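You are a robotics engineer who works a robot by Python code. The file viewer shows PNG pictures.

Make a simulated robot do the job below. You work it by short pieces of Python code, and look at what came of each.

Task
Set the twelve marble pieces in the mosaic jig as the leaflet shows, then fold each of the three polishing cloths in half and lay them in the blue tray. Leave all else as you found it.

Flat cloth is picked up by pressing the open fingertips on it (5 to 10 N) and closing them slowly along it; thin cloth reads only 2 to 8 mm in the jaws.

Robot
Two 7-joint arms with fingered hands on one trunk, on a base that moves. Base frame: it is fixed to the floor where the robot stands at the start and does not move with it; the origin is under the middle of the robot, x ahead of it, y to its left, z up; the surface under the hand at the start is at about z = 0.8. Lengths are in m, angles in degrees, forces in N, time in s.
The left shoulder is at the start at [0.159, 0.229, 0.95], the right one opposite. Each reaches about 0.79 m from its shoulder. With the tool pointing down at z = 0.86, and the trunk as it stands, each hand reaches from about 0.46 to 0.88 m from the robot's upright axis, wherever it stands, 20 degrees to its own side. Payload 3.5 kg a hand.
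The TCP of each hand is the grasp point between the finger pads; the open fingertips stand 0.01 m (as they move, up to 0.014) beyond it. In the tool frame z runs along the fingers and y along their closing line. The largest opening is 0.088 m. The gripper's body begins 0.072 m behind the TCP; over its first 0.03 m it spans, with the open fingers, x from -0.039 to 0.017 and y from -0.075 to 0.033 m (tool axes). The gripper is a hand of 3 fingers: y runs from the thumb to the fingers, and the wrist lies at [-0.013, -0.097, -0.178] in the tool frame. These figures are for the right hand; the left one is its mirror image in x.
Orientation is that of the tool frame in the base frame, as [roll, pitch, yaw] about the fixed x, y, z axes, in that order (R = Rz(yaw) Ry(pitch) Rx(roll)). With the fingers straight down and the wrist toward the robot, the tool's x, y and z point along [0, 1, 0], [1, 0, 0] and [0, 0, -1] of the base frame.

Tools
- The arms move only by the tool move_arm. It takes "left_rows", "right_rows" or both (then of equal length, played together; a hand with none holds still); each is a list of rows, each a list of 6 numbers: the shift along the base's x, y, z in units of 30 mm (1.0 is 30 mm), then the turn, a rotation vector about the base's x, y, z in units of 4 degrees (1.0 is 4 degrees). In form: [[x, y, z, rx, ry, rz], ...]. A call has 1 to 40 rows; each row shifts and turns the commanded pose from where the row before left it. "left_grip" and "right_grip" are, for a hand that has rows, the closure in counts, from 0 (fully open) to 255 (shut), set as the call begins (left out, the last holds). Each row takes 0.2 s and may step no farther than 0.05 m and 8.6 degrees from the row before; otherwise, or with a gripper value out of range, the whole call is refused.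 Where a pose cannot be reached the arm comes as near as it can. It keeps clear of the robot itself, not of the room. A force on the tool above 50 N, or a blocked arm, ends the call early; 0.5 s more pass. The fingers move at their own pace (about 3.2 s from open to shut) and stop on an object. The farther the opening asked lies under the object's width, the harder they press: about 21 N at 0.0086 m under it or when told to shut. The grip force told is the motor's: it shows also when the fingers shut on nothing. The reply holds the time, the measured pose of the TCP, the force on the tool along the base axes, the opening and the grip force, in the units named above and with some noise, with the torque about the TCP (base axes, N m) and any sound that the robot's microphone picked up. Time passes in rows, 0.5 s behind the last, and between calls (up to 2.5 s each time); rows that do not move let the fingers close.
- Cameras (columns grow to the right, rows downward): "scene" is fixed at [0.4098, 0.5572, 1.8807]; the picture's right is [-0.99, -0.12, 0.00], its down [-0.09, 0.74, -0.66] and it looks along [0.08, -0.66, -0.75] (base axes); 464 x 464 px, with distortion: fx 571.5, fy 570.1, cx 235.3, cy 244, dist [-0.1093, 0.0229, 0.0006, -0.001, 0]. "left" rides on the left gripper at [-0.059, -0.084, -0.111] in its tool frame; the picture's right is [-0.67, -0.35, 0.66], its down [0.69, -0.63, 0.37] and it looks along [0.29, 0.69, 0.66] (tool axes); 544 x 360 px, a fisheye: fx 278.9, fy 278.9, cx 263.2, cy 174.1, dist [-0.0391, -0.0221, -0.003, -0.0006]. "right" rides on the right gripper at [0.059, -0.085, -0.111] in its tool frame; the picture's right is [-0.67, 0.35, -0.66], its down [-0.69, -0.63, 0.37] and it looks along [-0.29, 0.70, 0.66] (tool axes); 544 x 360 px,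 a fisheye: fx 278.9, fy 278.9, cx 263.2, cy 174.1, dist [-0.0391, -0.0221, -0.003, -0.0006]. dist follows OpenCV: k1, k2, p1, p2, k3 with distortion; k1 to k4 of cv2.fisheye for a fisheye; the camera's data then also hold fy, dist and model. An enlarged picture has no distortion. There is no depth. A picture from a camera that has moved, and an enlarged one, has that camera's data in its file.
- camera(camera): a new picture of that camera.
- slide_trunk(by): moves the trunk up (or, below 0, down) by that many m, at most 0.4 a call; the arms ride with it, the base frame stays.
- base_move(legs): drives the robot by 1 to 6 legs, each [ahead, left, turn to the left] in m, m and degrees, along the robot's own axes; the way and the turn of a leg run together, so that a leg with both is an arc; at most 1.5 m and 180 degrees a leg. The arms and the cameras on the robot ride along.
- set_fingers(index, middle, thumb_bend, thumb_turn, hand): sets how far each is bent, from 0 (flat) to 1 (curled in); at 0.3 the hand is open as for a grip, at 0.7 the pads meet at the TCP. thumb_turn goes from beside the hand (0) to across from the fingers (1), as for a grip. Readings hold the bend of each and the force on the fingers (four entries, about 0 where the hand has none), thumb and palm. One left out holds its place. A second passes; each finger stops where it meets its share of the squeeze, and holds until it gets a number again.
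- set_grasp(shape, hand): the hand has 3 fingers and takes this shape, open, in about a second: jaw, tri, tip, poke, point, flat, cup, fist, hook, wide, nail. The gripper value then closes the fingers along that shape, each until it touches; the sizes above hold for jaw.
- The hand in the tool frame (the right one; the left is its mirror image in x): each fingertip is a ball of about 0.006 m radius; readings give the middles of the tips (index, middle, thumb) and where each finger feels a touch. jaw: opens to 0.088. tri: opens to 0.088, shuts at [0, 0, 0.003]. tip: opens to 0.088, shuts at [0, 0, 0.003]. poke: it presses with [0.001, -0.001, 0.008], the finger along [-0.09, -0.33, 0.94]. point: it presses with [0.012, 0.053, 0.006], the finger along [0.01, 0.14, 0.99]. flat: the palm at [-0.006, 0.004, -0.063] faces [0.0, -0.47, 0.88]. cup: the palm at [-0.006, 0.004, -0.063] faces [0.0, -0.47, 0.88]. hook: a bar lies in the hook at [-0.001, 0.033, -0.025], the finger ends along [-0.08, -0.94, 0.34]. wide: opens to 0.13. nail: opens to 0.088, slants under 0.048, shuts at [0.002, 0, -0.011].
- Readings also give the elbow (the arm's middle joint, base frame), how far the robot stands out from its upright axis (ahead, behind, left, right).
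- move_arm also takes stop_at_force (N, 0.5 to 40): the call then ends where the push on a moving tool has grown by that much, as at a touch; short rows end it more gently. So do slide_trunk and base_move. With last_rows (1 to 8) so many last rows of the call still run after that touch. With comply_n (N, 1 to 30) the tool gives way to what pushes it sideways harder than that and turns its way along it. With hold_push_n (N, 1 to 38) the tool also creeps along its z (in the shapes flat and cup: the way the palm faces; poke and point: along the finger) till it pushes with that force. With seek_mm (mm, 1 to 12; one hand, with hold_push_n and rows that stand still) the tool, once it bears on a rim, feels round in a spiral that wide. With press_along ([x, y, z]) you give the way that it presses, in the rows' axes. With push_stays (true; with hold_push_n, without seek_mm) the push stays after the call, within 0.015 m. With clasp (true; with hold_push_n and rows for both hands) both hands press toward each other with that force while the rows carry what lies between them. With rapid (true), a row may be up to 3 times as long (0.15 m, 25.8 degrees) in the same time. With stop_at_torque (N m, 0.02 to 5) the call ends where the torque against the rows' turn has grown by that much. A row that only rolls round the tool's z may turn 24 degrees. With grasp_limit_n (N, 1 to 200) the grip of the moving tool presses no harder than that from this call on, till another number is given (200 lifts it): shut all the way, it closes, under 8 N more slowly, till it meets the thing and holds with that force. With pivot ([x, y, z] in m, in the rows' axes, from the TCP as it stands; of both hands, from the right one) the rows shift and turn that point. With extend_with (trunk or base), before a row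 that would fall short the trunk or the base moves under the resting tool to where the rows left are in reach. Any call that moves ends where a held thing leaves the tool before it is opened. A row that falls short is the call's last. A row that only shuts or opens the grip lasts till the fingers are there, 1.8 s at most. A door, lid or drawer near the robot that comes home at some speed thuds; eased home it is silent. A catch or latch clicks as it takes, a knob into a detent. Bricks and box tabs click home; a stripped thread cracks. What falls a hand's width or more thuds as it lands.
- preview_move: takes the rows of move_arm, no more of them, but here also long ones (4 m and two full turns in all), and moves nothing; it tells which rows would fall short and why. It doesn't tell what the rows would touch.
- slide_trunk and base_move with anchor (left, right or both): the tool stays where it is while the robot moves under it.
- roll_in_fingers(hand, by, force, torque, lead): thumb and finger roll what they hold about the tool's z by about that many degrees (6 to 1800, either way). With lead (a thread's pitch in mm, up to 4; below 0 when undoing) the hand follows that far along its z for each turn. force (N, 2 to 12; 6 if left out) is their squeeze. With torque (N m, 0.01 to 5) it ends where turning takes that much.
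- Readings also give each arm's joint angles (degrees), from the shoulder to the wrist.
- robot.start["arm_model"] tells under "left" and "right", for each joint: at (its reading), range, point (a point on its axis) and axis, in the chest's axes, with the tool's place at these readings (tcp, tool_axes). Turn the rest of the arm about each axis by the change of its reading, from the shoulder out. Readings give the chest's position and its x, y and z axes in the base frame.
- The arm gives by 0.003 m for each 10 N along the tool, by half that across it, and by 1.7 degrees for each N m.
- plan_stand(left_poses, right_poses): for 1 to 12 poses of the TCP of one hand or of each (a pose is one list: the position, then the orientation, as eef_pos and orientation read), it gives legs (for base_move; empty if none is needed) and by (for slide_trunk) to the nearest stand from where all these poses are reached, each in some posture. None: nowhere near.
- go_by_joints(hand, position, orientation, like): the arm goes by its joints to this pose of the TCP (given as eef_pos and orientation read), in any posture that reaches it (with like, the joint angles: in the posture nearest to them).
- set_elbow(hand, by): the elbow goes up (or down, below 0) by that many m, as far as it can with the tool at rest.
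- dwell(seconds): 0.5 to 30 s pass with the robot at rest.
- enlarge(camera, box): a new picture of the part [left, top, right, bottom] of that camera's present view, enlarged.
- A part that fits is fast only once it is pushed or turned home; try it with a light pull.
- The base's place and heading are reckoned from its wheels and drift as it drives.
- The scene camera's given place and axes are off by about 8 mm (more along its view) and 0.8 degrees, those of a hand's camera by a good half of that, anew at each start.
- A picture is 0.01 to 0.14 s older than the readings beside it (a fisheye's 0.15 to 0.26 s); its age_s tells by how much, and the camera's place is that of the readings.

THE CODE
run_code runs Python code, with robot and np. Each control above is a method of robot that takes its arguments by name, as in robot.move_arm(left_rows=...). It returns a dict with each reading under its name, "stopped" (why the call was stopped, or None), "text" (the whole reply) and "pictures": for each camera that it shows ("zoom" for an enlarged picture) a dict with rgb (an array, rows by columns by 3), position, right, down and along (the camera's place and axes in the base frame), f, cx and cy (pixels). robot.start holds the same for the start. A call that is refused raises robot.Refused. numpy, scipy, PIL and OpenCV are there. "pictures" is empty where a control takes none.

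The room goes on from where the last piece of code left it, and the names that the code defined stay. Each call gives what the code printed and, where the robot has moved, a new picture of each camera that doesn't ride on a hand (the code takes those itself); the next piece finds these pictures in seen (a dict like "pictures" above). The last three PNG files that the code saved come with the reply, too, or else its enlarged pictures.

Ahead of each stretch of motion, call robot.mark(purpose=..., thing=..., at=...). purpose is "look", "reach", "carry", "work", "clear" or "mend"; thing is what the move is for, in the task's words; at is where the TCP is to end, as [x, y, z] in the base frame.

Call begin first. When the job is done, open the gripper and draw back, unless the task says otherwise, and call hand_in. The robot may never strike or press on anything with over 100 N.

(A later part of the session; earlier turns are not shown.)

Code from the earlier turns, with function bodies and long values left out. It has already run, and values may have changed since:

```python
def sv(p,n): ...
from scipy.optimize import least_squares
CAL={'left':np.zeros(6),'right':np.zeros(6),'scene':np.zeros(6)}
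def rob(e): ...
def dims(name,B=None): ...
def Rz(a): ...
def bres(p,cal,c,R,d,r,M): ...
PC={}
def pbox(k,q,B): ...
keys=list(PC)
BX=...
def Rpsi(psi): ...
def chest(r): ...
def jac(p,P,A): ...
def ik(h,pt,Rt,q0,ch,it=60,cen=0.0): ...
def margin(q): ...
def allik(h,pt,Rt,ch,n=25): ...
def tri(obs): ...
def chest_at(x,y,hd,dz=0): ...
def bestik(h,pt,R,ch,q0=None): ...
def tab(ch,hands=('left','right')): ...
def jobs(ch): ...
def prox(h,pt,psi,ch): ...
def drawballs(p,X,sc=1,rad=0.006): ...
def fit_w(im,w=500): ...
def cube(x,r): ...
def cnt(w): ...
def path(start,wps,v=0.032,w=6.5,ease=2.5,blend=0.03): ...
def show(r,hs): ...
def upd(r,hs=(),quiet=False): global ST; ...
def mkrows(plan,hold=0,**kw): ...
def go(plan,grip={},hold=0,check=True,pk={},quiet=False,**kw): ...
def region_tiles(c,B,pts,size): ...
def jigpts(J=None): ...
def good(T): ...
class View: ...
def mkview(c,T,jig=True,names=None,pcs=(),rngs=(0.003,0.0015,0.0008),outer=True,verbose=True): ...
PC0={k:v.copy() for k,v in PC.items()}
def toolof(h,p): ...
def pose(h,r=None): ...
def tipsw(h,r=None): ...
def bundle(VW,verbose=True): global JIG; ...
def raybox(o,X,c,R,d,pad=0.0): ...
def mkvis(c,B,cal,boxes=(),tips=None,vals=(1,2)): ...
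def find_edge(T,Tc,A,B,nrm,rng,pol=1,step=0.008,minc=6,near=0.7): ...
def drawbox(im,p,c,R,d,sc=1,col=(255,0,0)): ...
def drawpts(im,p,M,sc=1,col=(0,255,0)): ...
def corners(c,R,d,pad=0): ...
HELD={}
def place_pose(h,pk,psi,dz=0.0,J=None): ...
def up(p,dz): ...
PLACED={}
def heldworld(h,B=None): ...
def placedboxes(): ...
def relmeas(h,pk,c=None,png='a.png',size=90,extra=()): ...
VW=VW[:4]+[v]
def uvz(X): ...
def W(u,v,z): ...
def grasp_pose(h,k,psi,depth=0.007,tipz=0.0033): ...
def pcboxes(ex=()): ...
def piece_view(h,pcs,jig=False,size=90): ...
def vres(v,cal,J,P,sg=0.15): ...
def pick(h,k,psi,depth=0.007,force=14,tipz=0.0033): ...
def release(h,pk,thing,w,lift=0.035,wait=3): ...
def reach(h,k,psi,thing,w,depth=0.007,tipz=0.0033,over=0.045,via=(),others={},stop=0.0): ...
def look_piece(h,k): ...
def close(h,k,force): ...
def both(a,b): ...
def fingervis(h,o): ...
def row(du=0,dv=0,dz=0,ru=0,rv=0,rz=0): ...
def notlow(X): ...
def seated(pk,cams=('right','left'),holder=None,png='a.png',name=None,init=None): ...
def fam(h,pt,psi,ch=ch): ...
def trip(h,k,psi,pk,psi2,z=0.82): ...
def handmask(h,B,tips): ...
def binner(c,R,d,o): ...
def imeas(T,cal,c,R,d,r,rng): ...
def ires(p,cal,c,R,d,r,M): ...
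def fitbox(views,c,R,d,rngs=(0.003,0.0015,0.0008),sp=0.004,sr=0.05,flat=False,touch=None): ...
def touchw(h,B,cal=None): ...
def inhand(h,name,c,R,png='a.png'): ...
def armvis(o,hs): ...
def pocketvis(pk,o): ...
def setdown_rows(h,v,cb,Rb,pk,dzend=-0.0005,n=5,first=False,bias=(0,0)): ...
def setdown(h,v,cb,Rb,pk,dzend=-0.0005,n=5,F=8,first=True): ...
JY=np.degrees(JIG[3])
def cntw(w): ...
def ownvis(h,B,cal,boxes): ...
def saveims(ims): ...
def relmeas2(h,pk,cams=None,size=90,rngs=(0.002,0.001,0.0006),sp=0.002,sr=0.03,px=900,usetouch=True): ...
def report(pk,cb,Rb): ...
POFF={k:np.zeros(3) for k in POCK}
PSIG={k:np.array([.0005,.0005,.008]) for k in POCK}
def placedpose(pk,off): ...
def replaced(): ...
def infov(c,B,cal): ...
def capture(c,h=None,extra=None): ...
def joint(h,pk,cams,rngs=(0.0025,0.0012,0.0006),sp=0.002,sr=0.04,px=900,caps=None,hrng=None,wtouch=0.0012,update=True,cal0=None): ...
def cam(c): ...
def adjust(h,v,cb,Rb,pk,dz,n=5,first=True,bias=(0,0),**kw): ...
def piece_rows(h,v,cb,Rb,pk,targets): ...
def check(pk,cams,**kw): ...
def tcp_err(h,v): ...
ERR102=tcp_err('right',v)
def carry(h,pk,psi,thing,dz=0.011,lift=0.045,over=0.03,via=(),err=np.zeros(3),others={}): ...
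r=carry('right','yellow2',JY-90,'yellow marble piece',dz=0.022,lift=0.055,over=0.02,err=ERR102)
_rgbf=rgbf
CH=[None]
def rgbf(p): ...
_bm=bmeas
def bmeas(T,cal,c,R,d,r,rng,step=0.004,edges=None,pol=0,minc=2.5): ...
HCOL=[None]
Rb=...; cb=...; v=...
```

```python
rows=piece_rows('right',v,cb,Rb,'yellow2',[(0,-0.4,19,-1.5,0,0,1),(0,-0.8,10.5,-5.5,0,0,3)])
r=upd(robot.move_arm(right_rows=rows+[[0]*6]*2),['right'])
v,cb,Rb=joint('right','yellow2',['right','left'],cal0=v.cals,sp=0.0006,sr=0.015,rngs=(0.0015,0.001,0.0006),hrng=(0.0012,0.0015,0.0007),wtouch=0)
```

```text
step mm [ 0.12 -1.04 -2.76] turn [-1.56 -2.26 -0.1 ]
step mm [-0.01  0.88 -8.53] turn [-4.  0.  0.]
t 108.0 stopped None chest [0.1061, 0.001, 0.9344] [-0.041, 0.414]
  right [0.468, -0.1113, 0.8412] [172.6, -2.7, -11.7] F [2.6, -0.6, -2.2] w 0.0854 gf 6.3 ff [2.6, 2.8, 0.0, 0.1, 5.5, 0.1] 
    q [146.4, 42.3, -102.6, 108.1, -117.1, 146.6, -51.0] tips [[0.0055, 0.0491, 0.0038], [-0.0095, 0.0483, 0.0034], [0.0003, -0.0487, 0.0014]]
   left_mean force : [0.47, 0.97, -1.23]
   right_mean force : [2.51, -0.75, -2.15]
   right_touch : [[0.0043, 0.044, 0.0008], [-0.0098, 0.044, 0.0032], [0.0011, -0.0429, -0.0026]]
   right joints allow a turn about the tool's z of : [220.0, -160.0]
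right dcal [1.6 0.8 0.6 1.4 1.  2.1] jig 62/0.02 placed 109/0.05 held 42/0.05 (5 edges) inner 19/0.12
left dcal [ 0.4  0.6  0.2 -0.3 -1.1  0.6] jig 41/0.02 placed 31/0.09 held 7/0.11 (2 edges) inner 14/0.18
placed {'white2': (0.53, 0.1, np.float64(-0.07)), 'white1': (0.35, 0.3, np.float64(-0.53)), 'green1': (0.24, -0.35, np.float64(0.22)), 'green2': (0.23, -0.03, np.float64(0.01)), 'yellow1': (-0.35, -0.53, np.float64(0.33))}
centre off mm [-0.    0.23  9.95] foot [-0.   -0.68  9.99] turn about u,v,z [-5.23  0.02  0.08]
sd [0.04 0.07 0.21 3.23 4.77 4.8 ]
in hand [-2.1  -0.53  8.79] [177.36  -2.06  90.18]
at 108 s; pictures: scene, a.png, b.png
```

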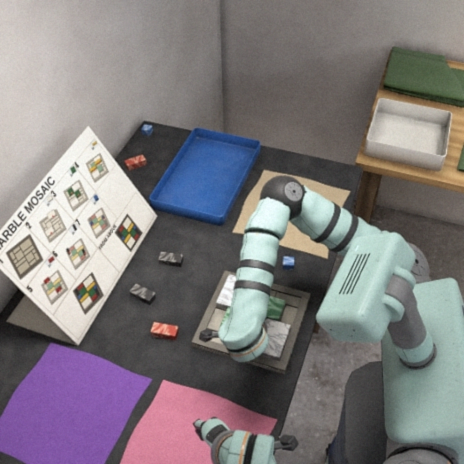

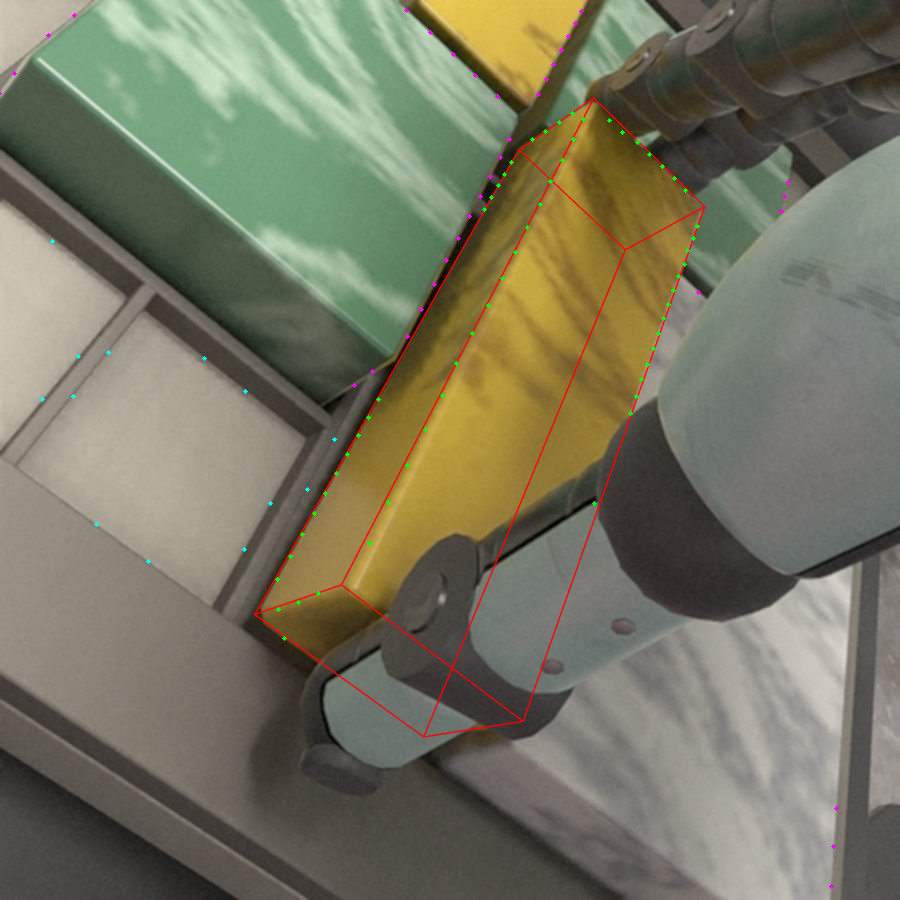

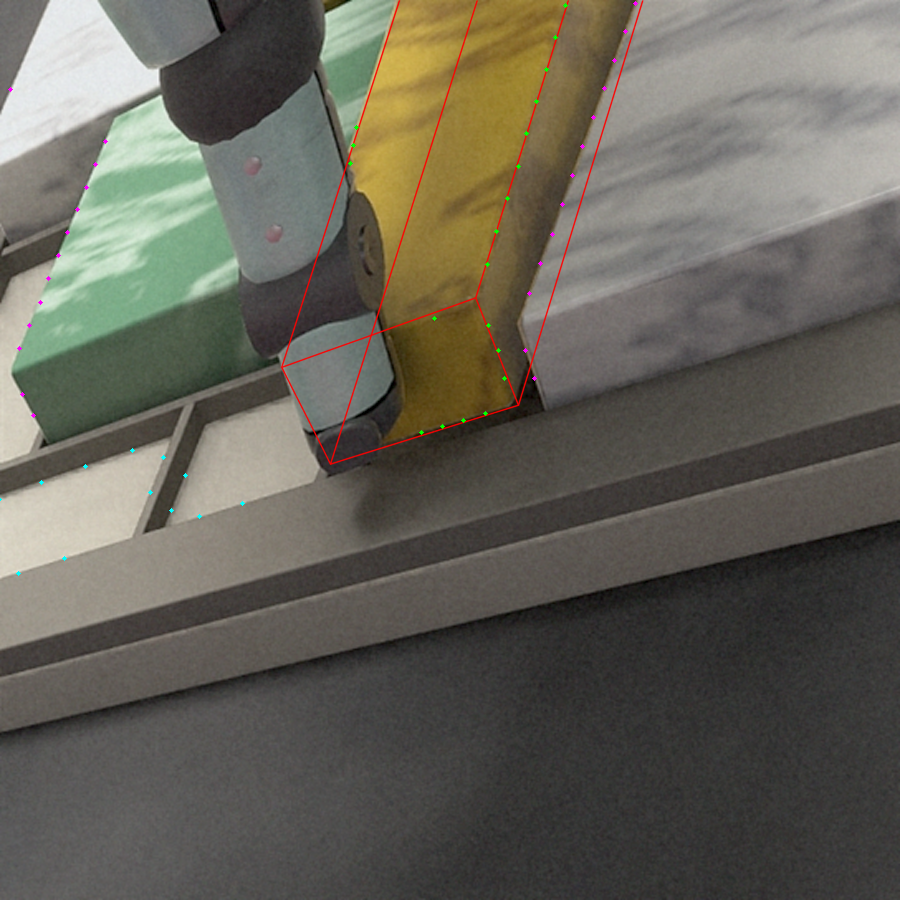

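```python
rows=piece_rows('right',v,cb,Rb,'yellow2',[(-0.05,-0.68,6.5,-5.23,0,0.08,2),(-0.05,1.3,6.5,-5.23,0,0.08,2)])
r=upd(robot.move_arm(right_rows=rows+[[0]*6]*2,stop_at_force=8),['right'])
v,cb,Rb=joint('right','yellow2',['right','left'],cal0=v.cals,sp=0.0008,sr=0.015,rngs=(0.0015,0.001,0.0006),hrng=(0.0015,0.0012,0.0007),wtouch=0)
```

```text
step mm [-0.05 -0.01 -3.49] turn [-0.   -0.02 -0.  ]
step mm [ 0.    1.98 -0.  ] turn [0. 0. 0.]
t 109.4 stopped None chest [0.106, 0.0008, 0.9344] [-0.041, 0.414]
  right [0.4687, -0.1101, 0.8381] [172.6, -2.7, -11.8] F [1.8, -1.7, -2.6] w 0.0854 gf 6.4 ff [3.3, 3.2, 0.0, 0.1, 4.7, 0.0] 
    q [145.9, 41.9, -102.5, 107.8, -117.2, 146.3, -50.6] tips [[0.0047, 0.0483, 0.0018], [-0.0085, 0.0475, 0.0042], [-0.0004, -0.0478, 0.0017]]
   left_mean force : [0.46, 0.99, -1.23]
   right_mean force : [2.04, -1.37, -2.66]
   right_touch : [[0.0052, 0.0431, 0.0016], [-0.0088, 0.0437, 0.0038], [0.0006, -0.0424, -0.0027]]
   right joints allow a turn about the tool's z of : [220.0, -160.0]
right dcal [ 2.1  0.8  0.8  0.4  2.7 -0.4] jig 60/0.01 placed 110/0.04 held 31/0.08 (4 edges) inner 19/0.13
left dcal [ 0.5  0.3 -0.3  0.  -0.9  0.6] jig 41/0.03 placed 30/0.07 held 2/0.31 (1 edges) inner 16/0.14
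placed {'white2': (0.52, 0.09, np.float64(-0.05)), 'white1': (0.34, 0.28, np.float64(-0.57)), 'green1': (0.22, -0.37, np.float64(0.23)), 'green2': (0.26, -0.05, np.float64(0.01)), 'yellow1': (-0.41, -0.54, np.float64(0.34))}
centre off mm [0.39 0.95 6.89] foot [0.46 0.02 6.93] turn about u,v,z [-5.34 -0.4   0.07]
sd [0.12 0.19 0.32 6.24 6.28 5.18]
in hand [-2.15 -0.26  8.83] [177.62  -1.97  90.17]
at 109 s; pictures: scene, a.png, b.png
```

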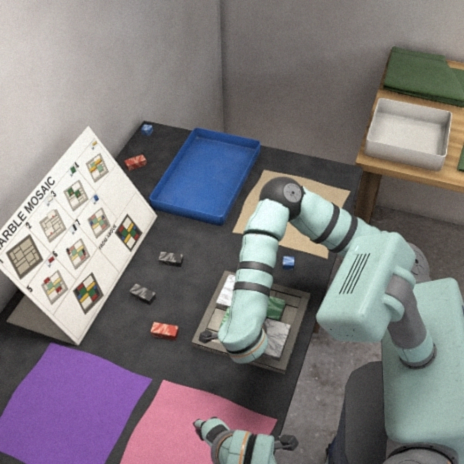

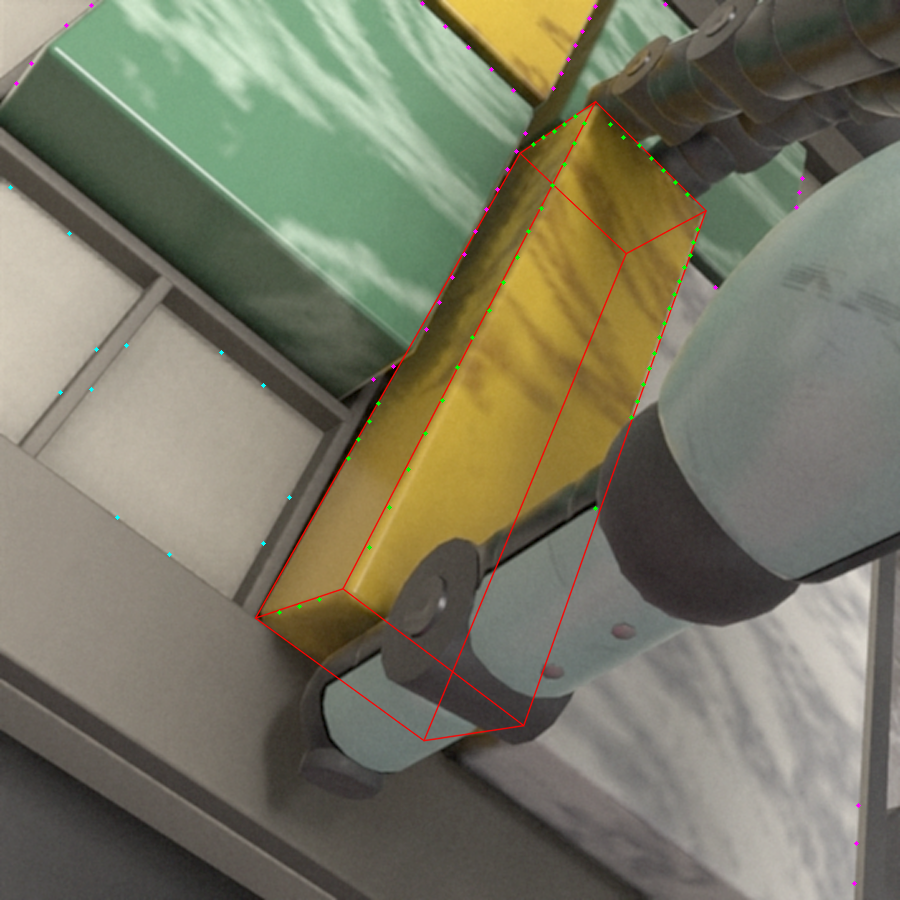

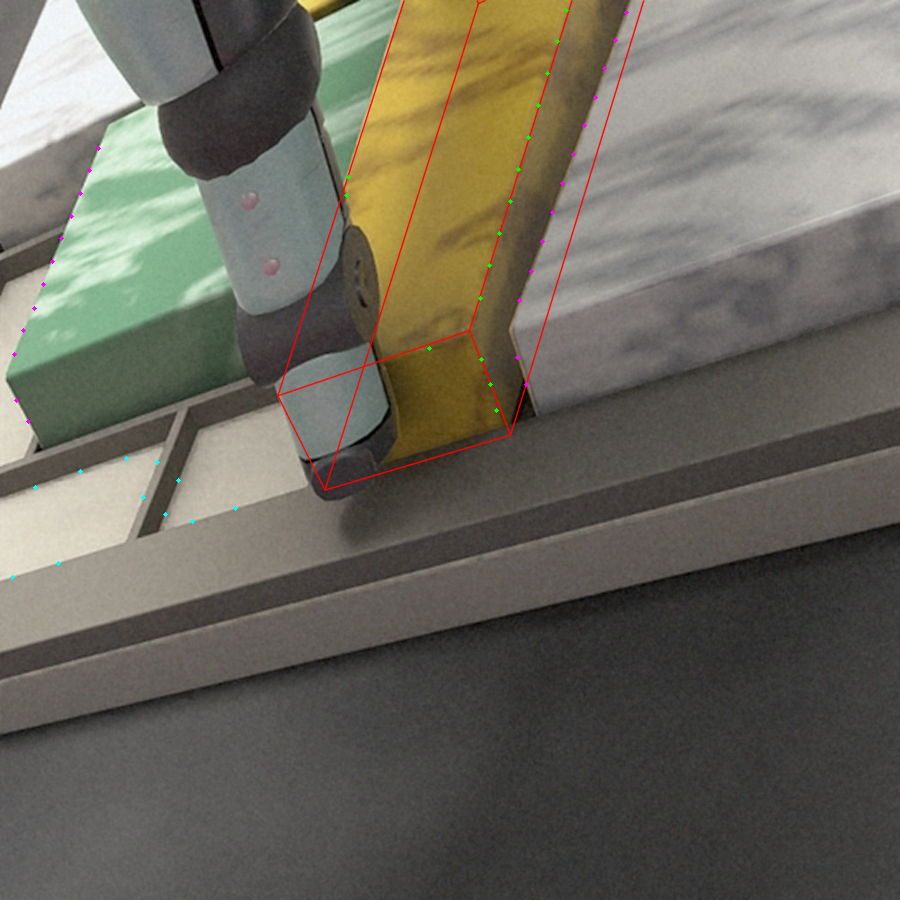

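```python
r=upd(robot.move_arm(right_rows=[row(-0.5,0,-0.3),row()]),['right'])
v,cb,Rb=joint('right','yellow2',['right','left'],cal0=v.cals,sp=0.0004,sr=0.015,rngs=(0.0015,0.001,0.0006),hrng=(0.0012,0.0012,0.0007),wtouch=0)
```

```text
t 109.9 stopped None chest [0.106, 0.0007, 0.9344] [-0.041, 0.414]
  right [0.4678, -0.1099, 0.8374] [172.6, -2.8, -11.7] F [2.1, -2.8, -1.8] w 0.0855 gf 5.9 ff [3.5, 3.2, 0.1, 0.1, 4.9, 0.0] 
    q [145.8, 41.9, -102.4, 108.0, -117.2, 146.3, -50.2] tips [[0.0047, 0.0483, 0.0018], [-0.0085, 0.0475, 0.0042], [-0.0004, -0.0478, 0.0017]]
   right_touch : [[0.0047, 0.0433, 0.0014], [-0.0089, 0.0435, 0.0041], [0.0005, -0.0422, -0.0028]]
   right joints allow a turn about the tool's z of : [220.0, -160.0]
right dcal [ 1.9  0.1 -0.1  0.2  2.   0.2] jig 60/0.02 placed 110/0.04 held 32/0.08 (4 edges) inner 19/0.13
left dcal [ 0.7  0.1 -0.4  0.5 -0.4  0.6] jig 41/0.02 placed 30/0.08 held 1/0.55 (1 edges) inner 15/0.07
placed {'white2': (0.52, 0.07, np.float64(-0.05)), 'white1': (0.32, 0.25, np.float64(-0.58)), 'green1': (0.21, -0.39, np.float64(0.25)), 'green2': (0.29, -0.06, np.float64(0.01)), 'yellow1': (-0.43, -0.55, np.float64(0.34))}
centre off mm [0.35 1.06 6.91] foot [0.45 0.12 6.96] turn about u,v,z [-5.37 -0.56  0.04]
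sd [0.1  0.16 0.27 5.72 6.05 5.05]
in hand [-2.14 -0.2   8.95] [177.77  -1.98  90.21]
at 110 s; pictures: scene, a.png, b.png
```

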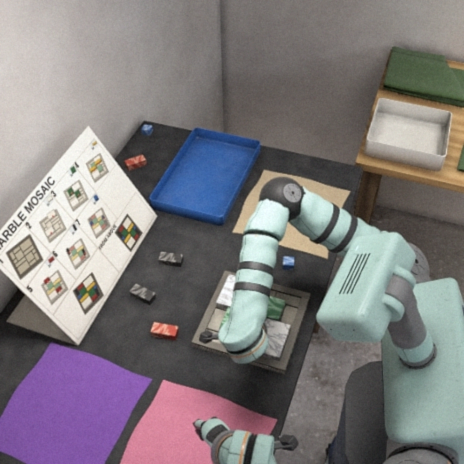

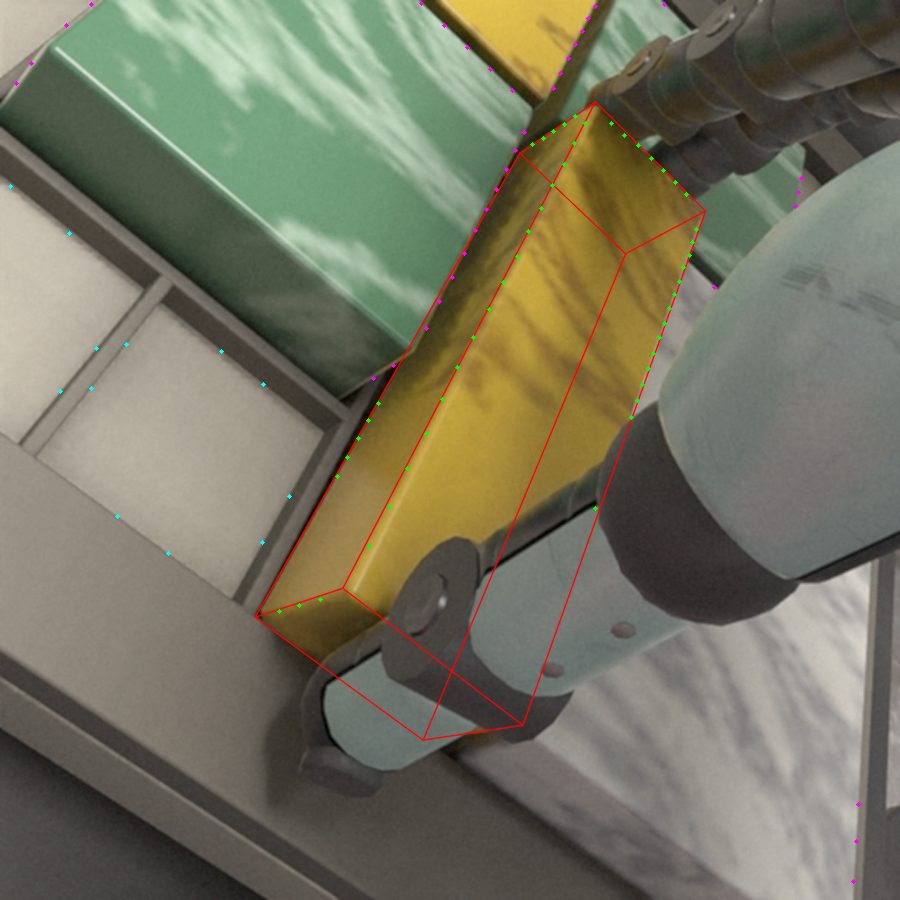

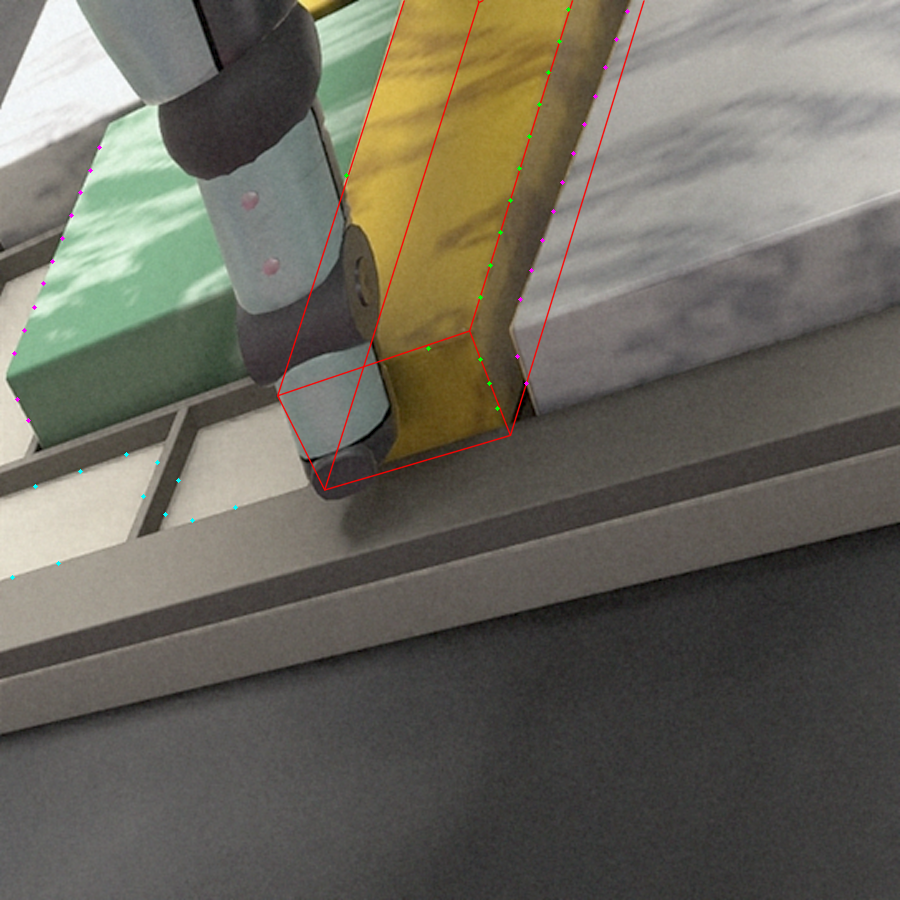

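```python
r=upd(robot.dwell(seconds=0.5),['right'])
v,cb,Rb=joint('right','yellow2',['right','left'],cal0=v.cals,sp=0.0004,sr=0.015,rngs=(0.0015,0.001,0.0006),hrng=(0.0012,0.0012,0.0007),wtouch=0)
```

```text
t 110.4 stopped None chest [0.106, 0.0007, 0.9344] [-0.041, 0.414]
  right [0.4678, -0.1099, 0.8374] [172.6, -2.7, -11.8] F [2.0, -2.8, -2.0] w 0.0855 gf 7.0 ff [3.5, 3.1, 0.0, 0.0, 4.9, 0.1] 
    q [145.8, 41.9, -102.3, 108.0, -117.2, 146.3, -50.2] tips [[0.0047, 0.0483, 0.0018], [-0.0085, 0.0475, 0.0042], [-0.0004, -0.0478, 0.0017]]
   left_mean force : [0.46, 0.99, -1.22]
   right_mean force : [2.05, -2.8, -1.86]
   right_touch : [[0.0057, 0.0441, 0.0012], [-0.0093, 0.0438, 0.004], [0.0015, -0.0419, -0.0019]]
right dcal [ 2.1  1.   0.5  0.3  2.4 -0.6] jig 60/0.02 placed 110/0.04 held 31/0.10 (4 edges) inner 19/0.20
left dcal [ 0.6 -0.  -0.4  0.7 -0.4  0.7] jig 41/0.03 placed 30/0.07 held 2/0.41 (1 edges) inner 16/0.05
placed {'white2': (0.53, 0.07, np.float64(-0.06)), 'white1': (0.32, 0.22, np.float64(-0.59)), 'green1': (0.21, -0.39, np.float64(0.25)), 'green2': (0.34, -0.08, np.float64(0.01)), 'yellow1': (-0.44, -0.55, np.float64(0.34))}
centre off mm [-0.15  1.06  6.19] foot [0.18 0.11 6.24] turn about u,v,z [-5.44 -1.92  0.1 ]
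sd [0.09 0.15 0.25 5.31 5.84 5.64]
in hand [-1.79 -0.17  9.06] [179.11  -1.87  90.19]
at 110 s; pictures: scene, a.png, b.png
```

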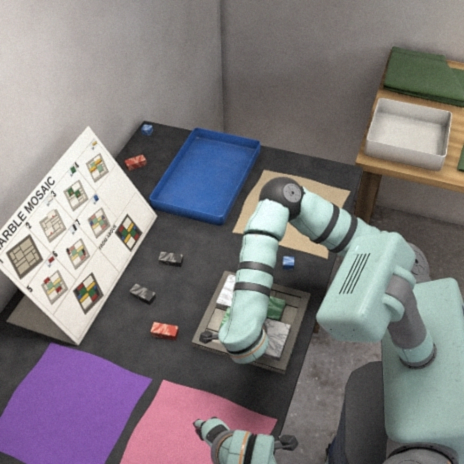

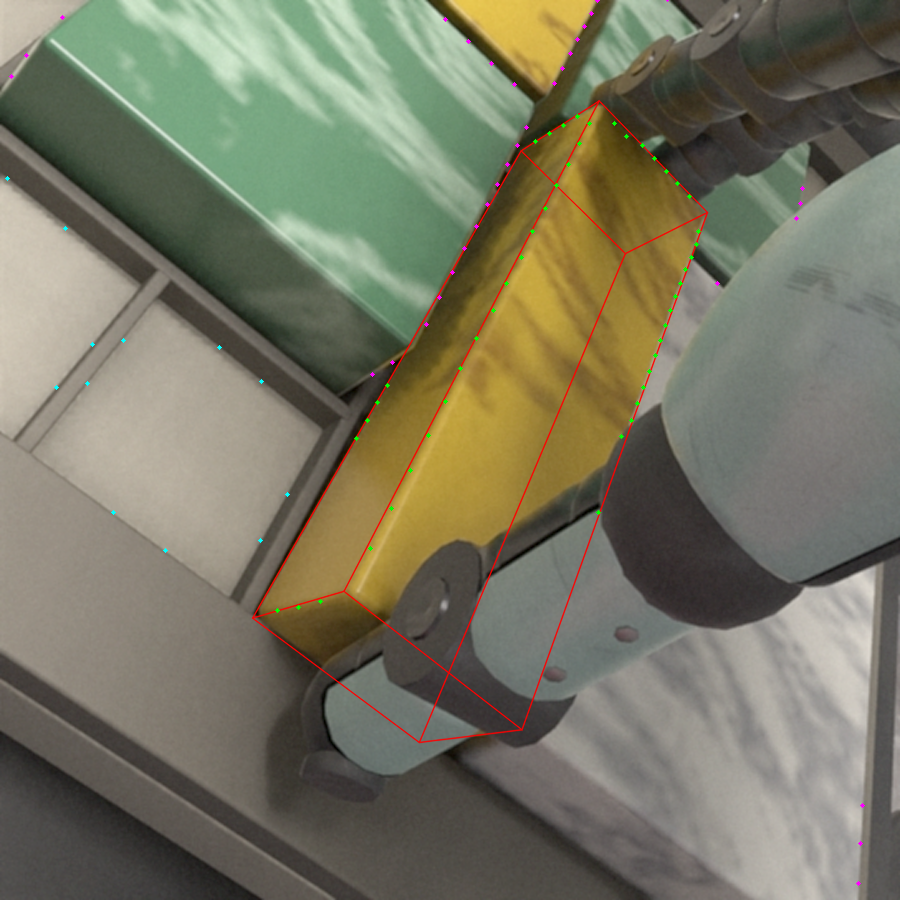

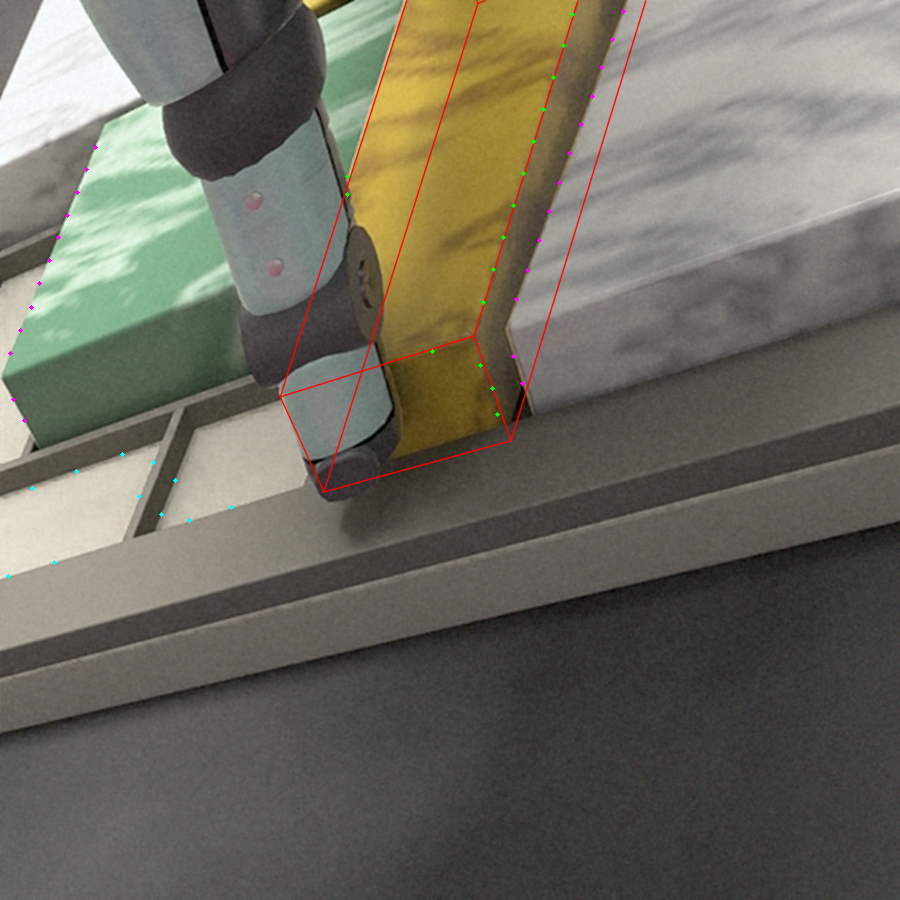

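```python
p0,R0=pose('right'); robot.mark(purpose='clear',thing='yellow marble piece',at=up(p0,0.032).tolist())
r=upd(robot.move_arm(right_rows=[[0]*6]*3+[row(dz=8),row(dz=14),row(dz=10)]+[[0]*6]*3,right_grip=cntw(0.095)),['right'])
HELD.pop('right'); PC.pop('yellowA'); PLACED['yellow2']=None; replaced()
check('yellow2',['right','left'],cal0=v.cals)
```

```text
t 113.2 stopped None chest [0.1059, 0.0011, 0.9344] [-0.041, 0.414]
  right [0.4675, -0.1095, 0.8695] [172.6, -2.7, -11.7] F [4.1, -0.5, -0.3] w 0.0941 gf 0.2 ff [0.1, 0.0, 0.0, 0.0, 0.0, 0.1] 
    q [151.7, 42.6, -104.5, 106.4, -115.4, 148.4, -55.8] tips [[0.0038, 0.0518, 0.0007], [-0.0089, 0.0526, 0.0014], [-0.0002, -0.0533, 0.0]]
   left_mean force : [0.48, 1.01, -1.23]
   right_mean force : [3.66, -0.7, -0.65]
   right joints allow a turn about the tool's z of : [220.0, -150.0]
right dcal [ 2.   0.6  0.6  0.6  2.3 -0.1] jig 69/0.03 placed 133/0.06
left dcal [ 0.7 -0.   0.3  0.3 -0.4  0.4] jig 41/0.02 placed 48/0.07
placed {'white2': (0.63, 0.15, np.float64(-0.04)), 'white1': (0.34, 0.23, np.float64(-0.6)), 'green1': (0.25, -0.36, np.float64(0.29)), 'green2': (0.26, -0.08, np.float64(-0.06)), 'yellow1': (-0.36, -0.56, np.float64(0.35)), 'yellow2': (0.32, 0.54, np.float64(0.06))}
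centre off mm [ 0.32  0.37 -0.06] foot [ 0.35  0.44 -0.06] turn about u,v,z [ 0.39 -0.15  0.08]
['30 pts 2 edges med 0.01 | inner 21 med 0.16', '29 pts 2 edges med 0.02 | inner 20 med 0.08'] [0.  0.1 0.  2.4 7.7 1.2]
at 113 s; pictures: scene, a.png, b.png
```

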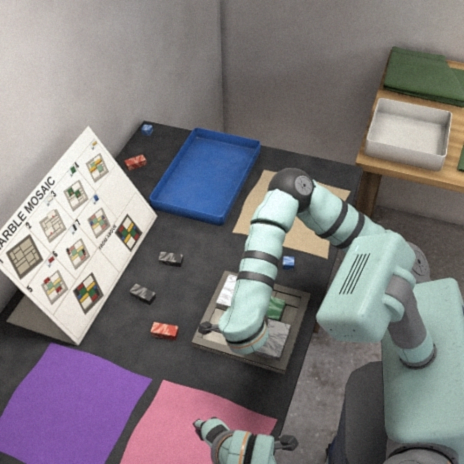

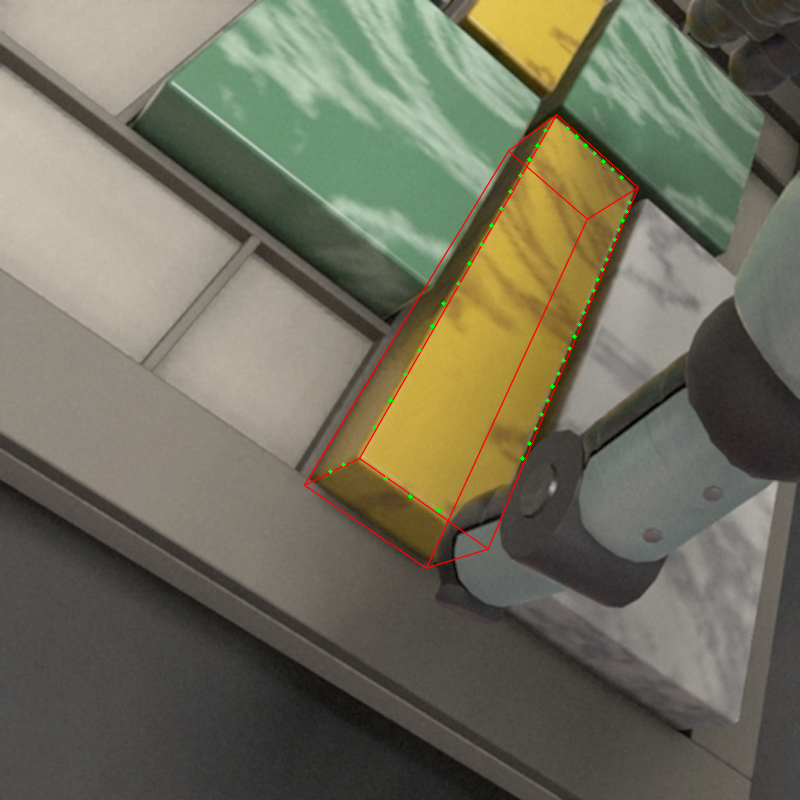

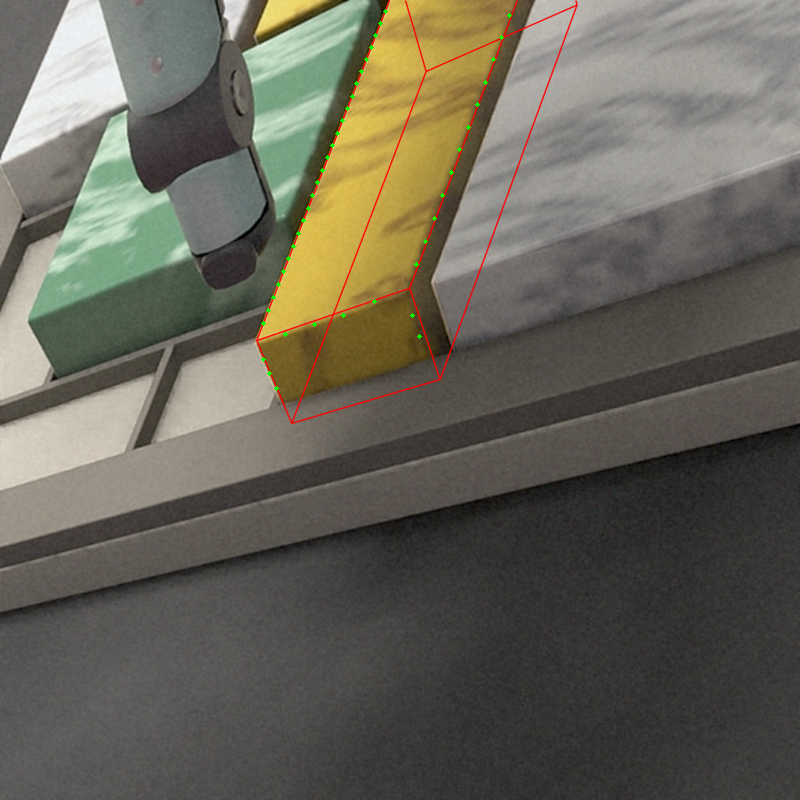

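```python
POFF['yellow2']=np.array([0.00032,0.0005,0.001]); PSIG['yellow2']=np.array([.00015,.00015,.003]); replaced()
a=np.degrees(PC['redA'][2]); pl,Rl=pose('left'); pr,Rr=pose('right')
pg,Rg=grasp_pose('left','redA',a,0.0035,0.003); pg=pg-Rg@[0.0006,0,0]
robot.mark(purpose='reach',thing='red marble piece',at=pg.tolist())
parkR=np.array([0.53,-0.42,0.90])
r=go({'left':[(pl+[0.03,-0.03,0],Rpsi(-35),0.009),(up(pg,0.05),Rg),(up(pg,0.022),Rg,0.014),(pg,Rg,0.012)],'right':[(pr+[0.02,-0.08,0.02],Rpsi(-85)),(parkR,Rpsi(-30))]},{'left':cnt(0.067)},hold=3)
print((pose('left')[0]-pg)*1000); look_piece('left','redA'); sv(cam('left'),'a.png')
```

```text
t 118.9 stopped None chest [0.1054, -0.0016, 0.9358] [-0.041, 0.414]
  left [0.661, -0.1049, 0.8197] [-179.9, -0.2, 85.8] F [1.2, 0.8, -0.6] w 0.0658 gf 0.0 ff [0.1, 0.1, 0.0, 0.0, 0.0, 0.0] 
    q [124.0, 23.5, -75.6, 71.6, 92.3, -96.8, 102.6] tips [[-0.0047, 0.0385, 0.0038], [0.0096, 0.0382, 0.0042], [-0.0004, -0.0407, 0.0019]]
  right [0.5304, -0.4187, 0.9] [-179.8, 0.0, 59.6] F [1.6, 0.0, -0.2] w 0.0941 gf 0.0 ff [0.0, 0.0, 0.0, 0.0, 0.0, 0.0] 
    q [148.4, 114.6, -102.8, 120.9, -135.2, 102.9, -147.4] tips [[0.0038, 0.0518, 0.0007], [-0.0089, 0.0526, 0.0014], [-0.0002, -0.0533, 0.0]]
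   left_mean force : [-0.42, 0.6, 0.47]
   right_mean force : [1.64, -1.63, -0.61]
   left joints allow a turn about the tool's z of : [100.0, -30.0]
   right joints allow a turn about the tool's z of : [320.0, -20.0]
[-0.43389752 -1.11540154 -0.05448462]
piece in tool frame [ 3.7 -1.   9.1] eul [ 0.7 -0.2 -4.3] tool [-179.9   -0.2   85.8] ['38 pts 5 edges med 0.03 | inner 14 med 0.11'] [ 0.2  0.2  0.4  9.  11.   4.3]
at 119 s; pictures: scene, a.png
```

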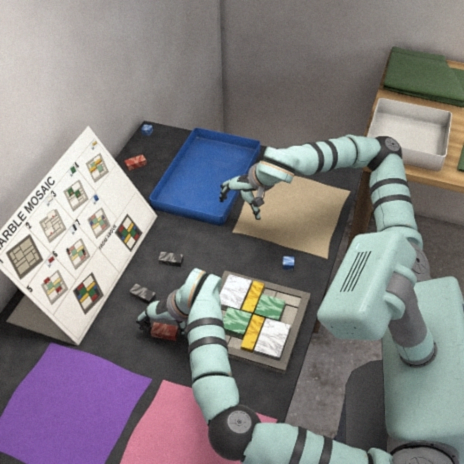

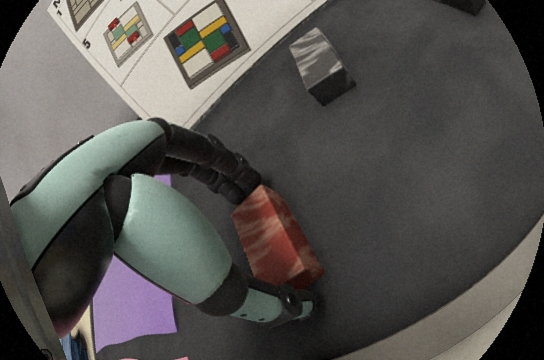

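```python
def close(h,k,force):
    r=upd(robot.move_arm(**{h+'_rows':[[0]*6],h+'_grip':255},grasp_limit_n=force),[h])
    return inhand(h,k,*pbox(k,PC[k],BX)[:2])
def carry(h,pk,psi,thing,dz=0.011,lift=0.045,over=0.03,via=(),err=np.zeros(3),others={}):
    p0,R0=pose(h); p1,R1=place_pose(h,pk,psi,dz); p1=p1-err
    robot.mark(purpose='carry',thing=thing,at=up(p1,-dz).tolist())
    r=go({h:[(up(p0,lift),R0,0.018),*via,(up(p1,over),R1),(p1,R1,0.014)],**others},hold=4)
    if r is not None: print('off',((pose(h)[0]-p1)*1000).round(1))
    return r
c,R=close('left','redA',6)
r=carry('left','red2',JY-90,'red marble piece',dz=0.022,lift=0.055,over=0.02)
if r: v,cb,Rb=joint('left','red2',['left','scene'],sp=0.0008,sr=0.05,wtouch=0)
```

```text
t 120.1 stopped None chest [0.1054, -0.0017, 0.9358] [-0.041, 0.414]
  left [0.6612, -0.1054, 0.8198] [-179.9, -0.2, 85.8] F [0.3, 1.3, -0.7] w 0.0524 gf 5.8 ff [3.2, 2.1, 0.1, 0.0, 5.5, 0.0] 
    q [124.0, 23.4, -75.6, 71.4, 92.4, -96.8, 102.4] tips [[-0.0049, 0.0315, 0.0028], [0.0085, 0.0329, 0.0022], [-0.0005, -0.0336, 0.0018]]
   left_mean force : [0.49, 1.28, -0.7]
   left_touch : [[-0.005, 0.0279, 0.0037], [0.0092, 0.0288, 0.0028], [0.0002, -0.0286, 0.0016]]
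   right_mean force : [1.53, 0.02, -0.1]
   left joints allow a turn about the tool's z of : [100.0, -30.0]
in hand [ 3.4 -0.2  9.6] world eul [ 0.08 -0.04 -4.21] c [ 0.6606 -0.1027  0.8104] ['36 pts 5 edges med 0.02 | inner 13 med 0.29', 'touch [-0.3  0.6 -0. ]'] sd [0.2 0.1 0.2 3.7 3.8 2.6]
t 125.6 stopped None chest [0.1052, -0.0018, 0.9358] [-0.041, 0.414]
  left [0.3859, -0.1714, 0.8535] [-179.9, -0.2, -12.4] F [-0.3, 1.2, -1.5] w 0.0522 gf 6.0 ff [3.3, 2.3, 0.0, 0.0, 5.6, 0.1] 
    q [113.4, 20.6, -54.1, 103.4, 114.9, -87.3, 29.8] tips [[-0.0049, 0.0315, 0.0028], [0.0085, 0.0329, 0.0022], [-0.0005, -0.0336, 0.0018]]
   left_mean force : [0.02, 1.35, -0.89]
   left_touch : [[-0.0051, 0.0275, 0.0023], [0.0105, 0.0292, 0.0036], [-0.0004, -0.0291, 0.0016]]
   right_mean force : [1.51, -0.01, -0.08]
   left joints allow a turn about the tool's z of : [70.0, -90.0]
off [-0.9 -0.1 -0.3]
left dcal [ 1.  -0.2 -0.9 -2.4 -3.3  7.3] jig 9/0.01 placed 43/0.06 held 36/0.02 (5 edges) inner 13/0.12
scene dcal [-0.2 -0.5 -0.8  0.3 -0.2  0.4] jig 62/0.02 placed 64/0.04 held - (0 edges) inner -
placed {'white2': (0.54, 0.13, np.float64(-0.05)), 'white1': (0.36, 0.31, np.float64(-0.49)), 'green1': (0.25, -0.52, np.float64(0.34)), 'green2': (0.28, -0.08, np.float64(0.04)), 'yellow1': (-0.44, -0.55, np.float64(0.11)), 'yellow2': (0.24, 0.42, np.float64(0.01))}
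centre off mm [-2.61  0.2  20.7 ] foot [-2.65e+00  1.00e-02  2.07e+01] turn about u,v,z [-1.06  0.21 -0.25]
sd [ 0.08  0.15  0.38 12.39  7.44  6.44]
in hand [ 3.44  0.03 10.15] [-179.87    1.05   90.2 ]
at 126 s; pictures: scene, a.png, b.png
```

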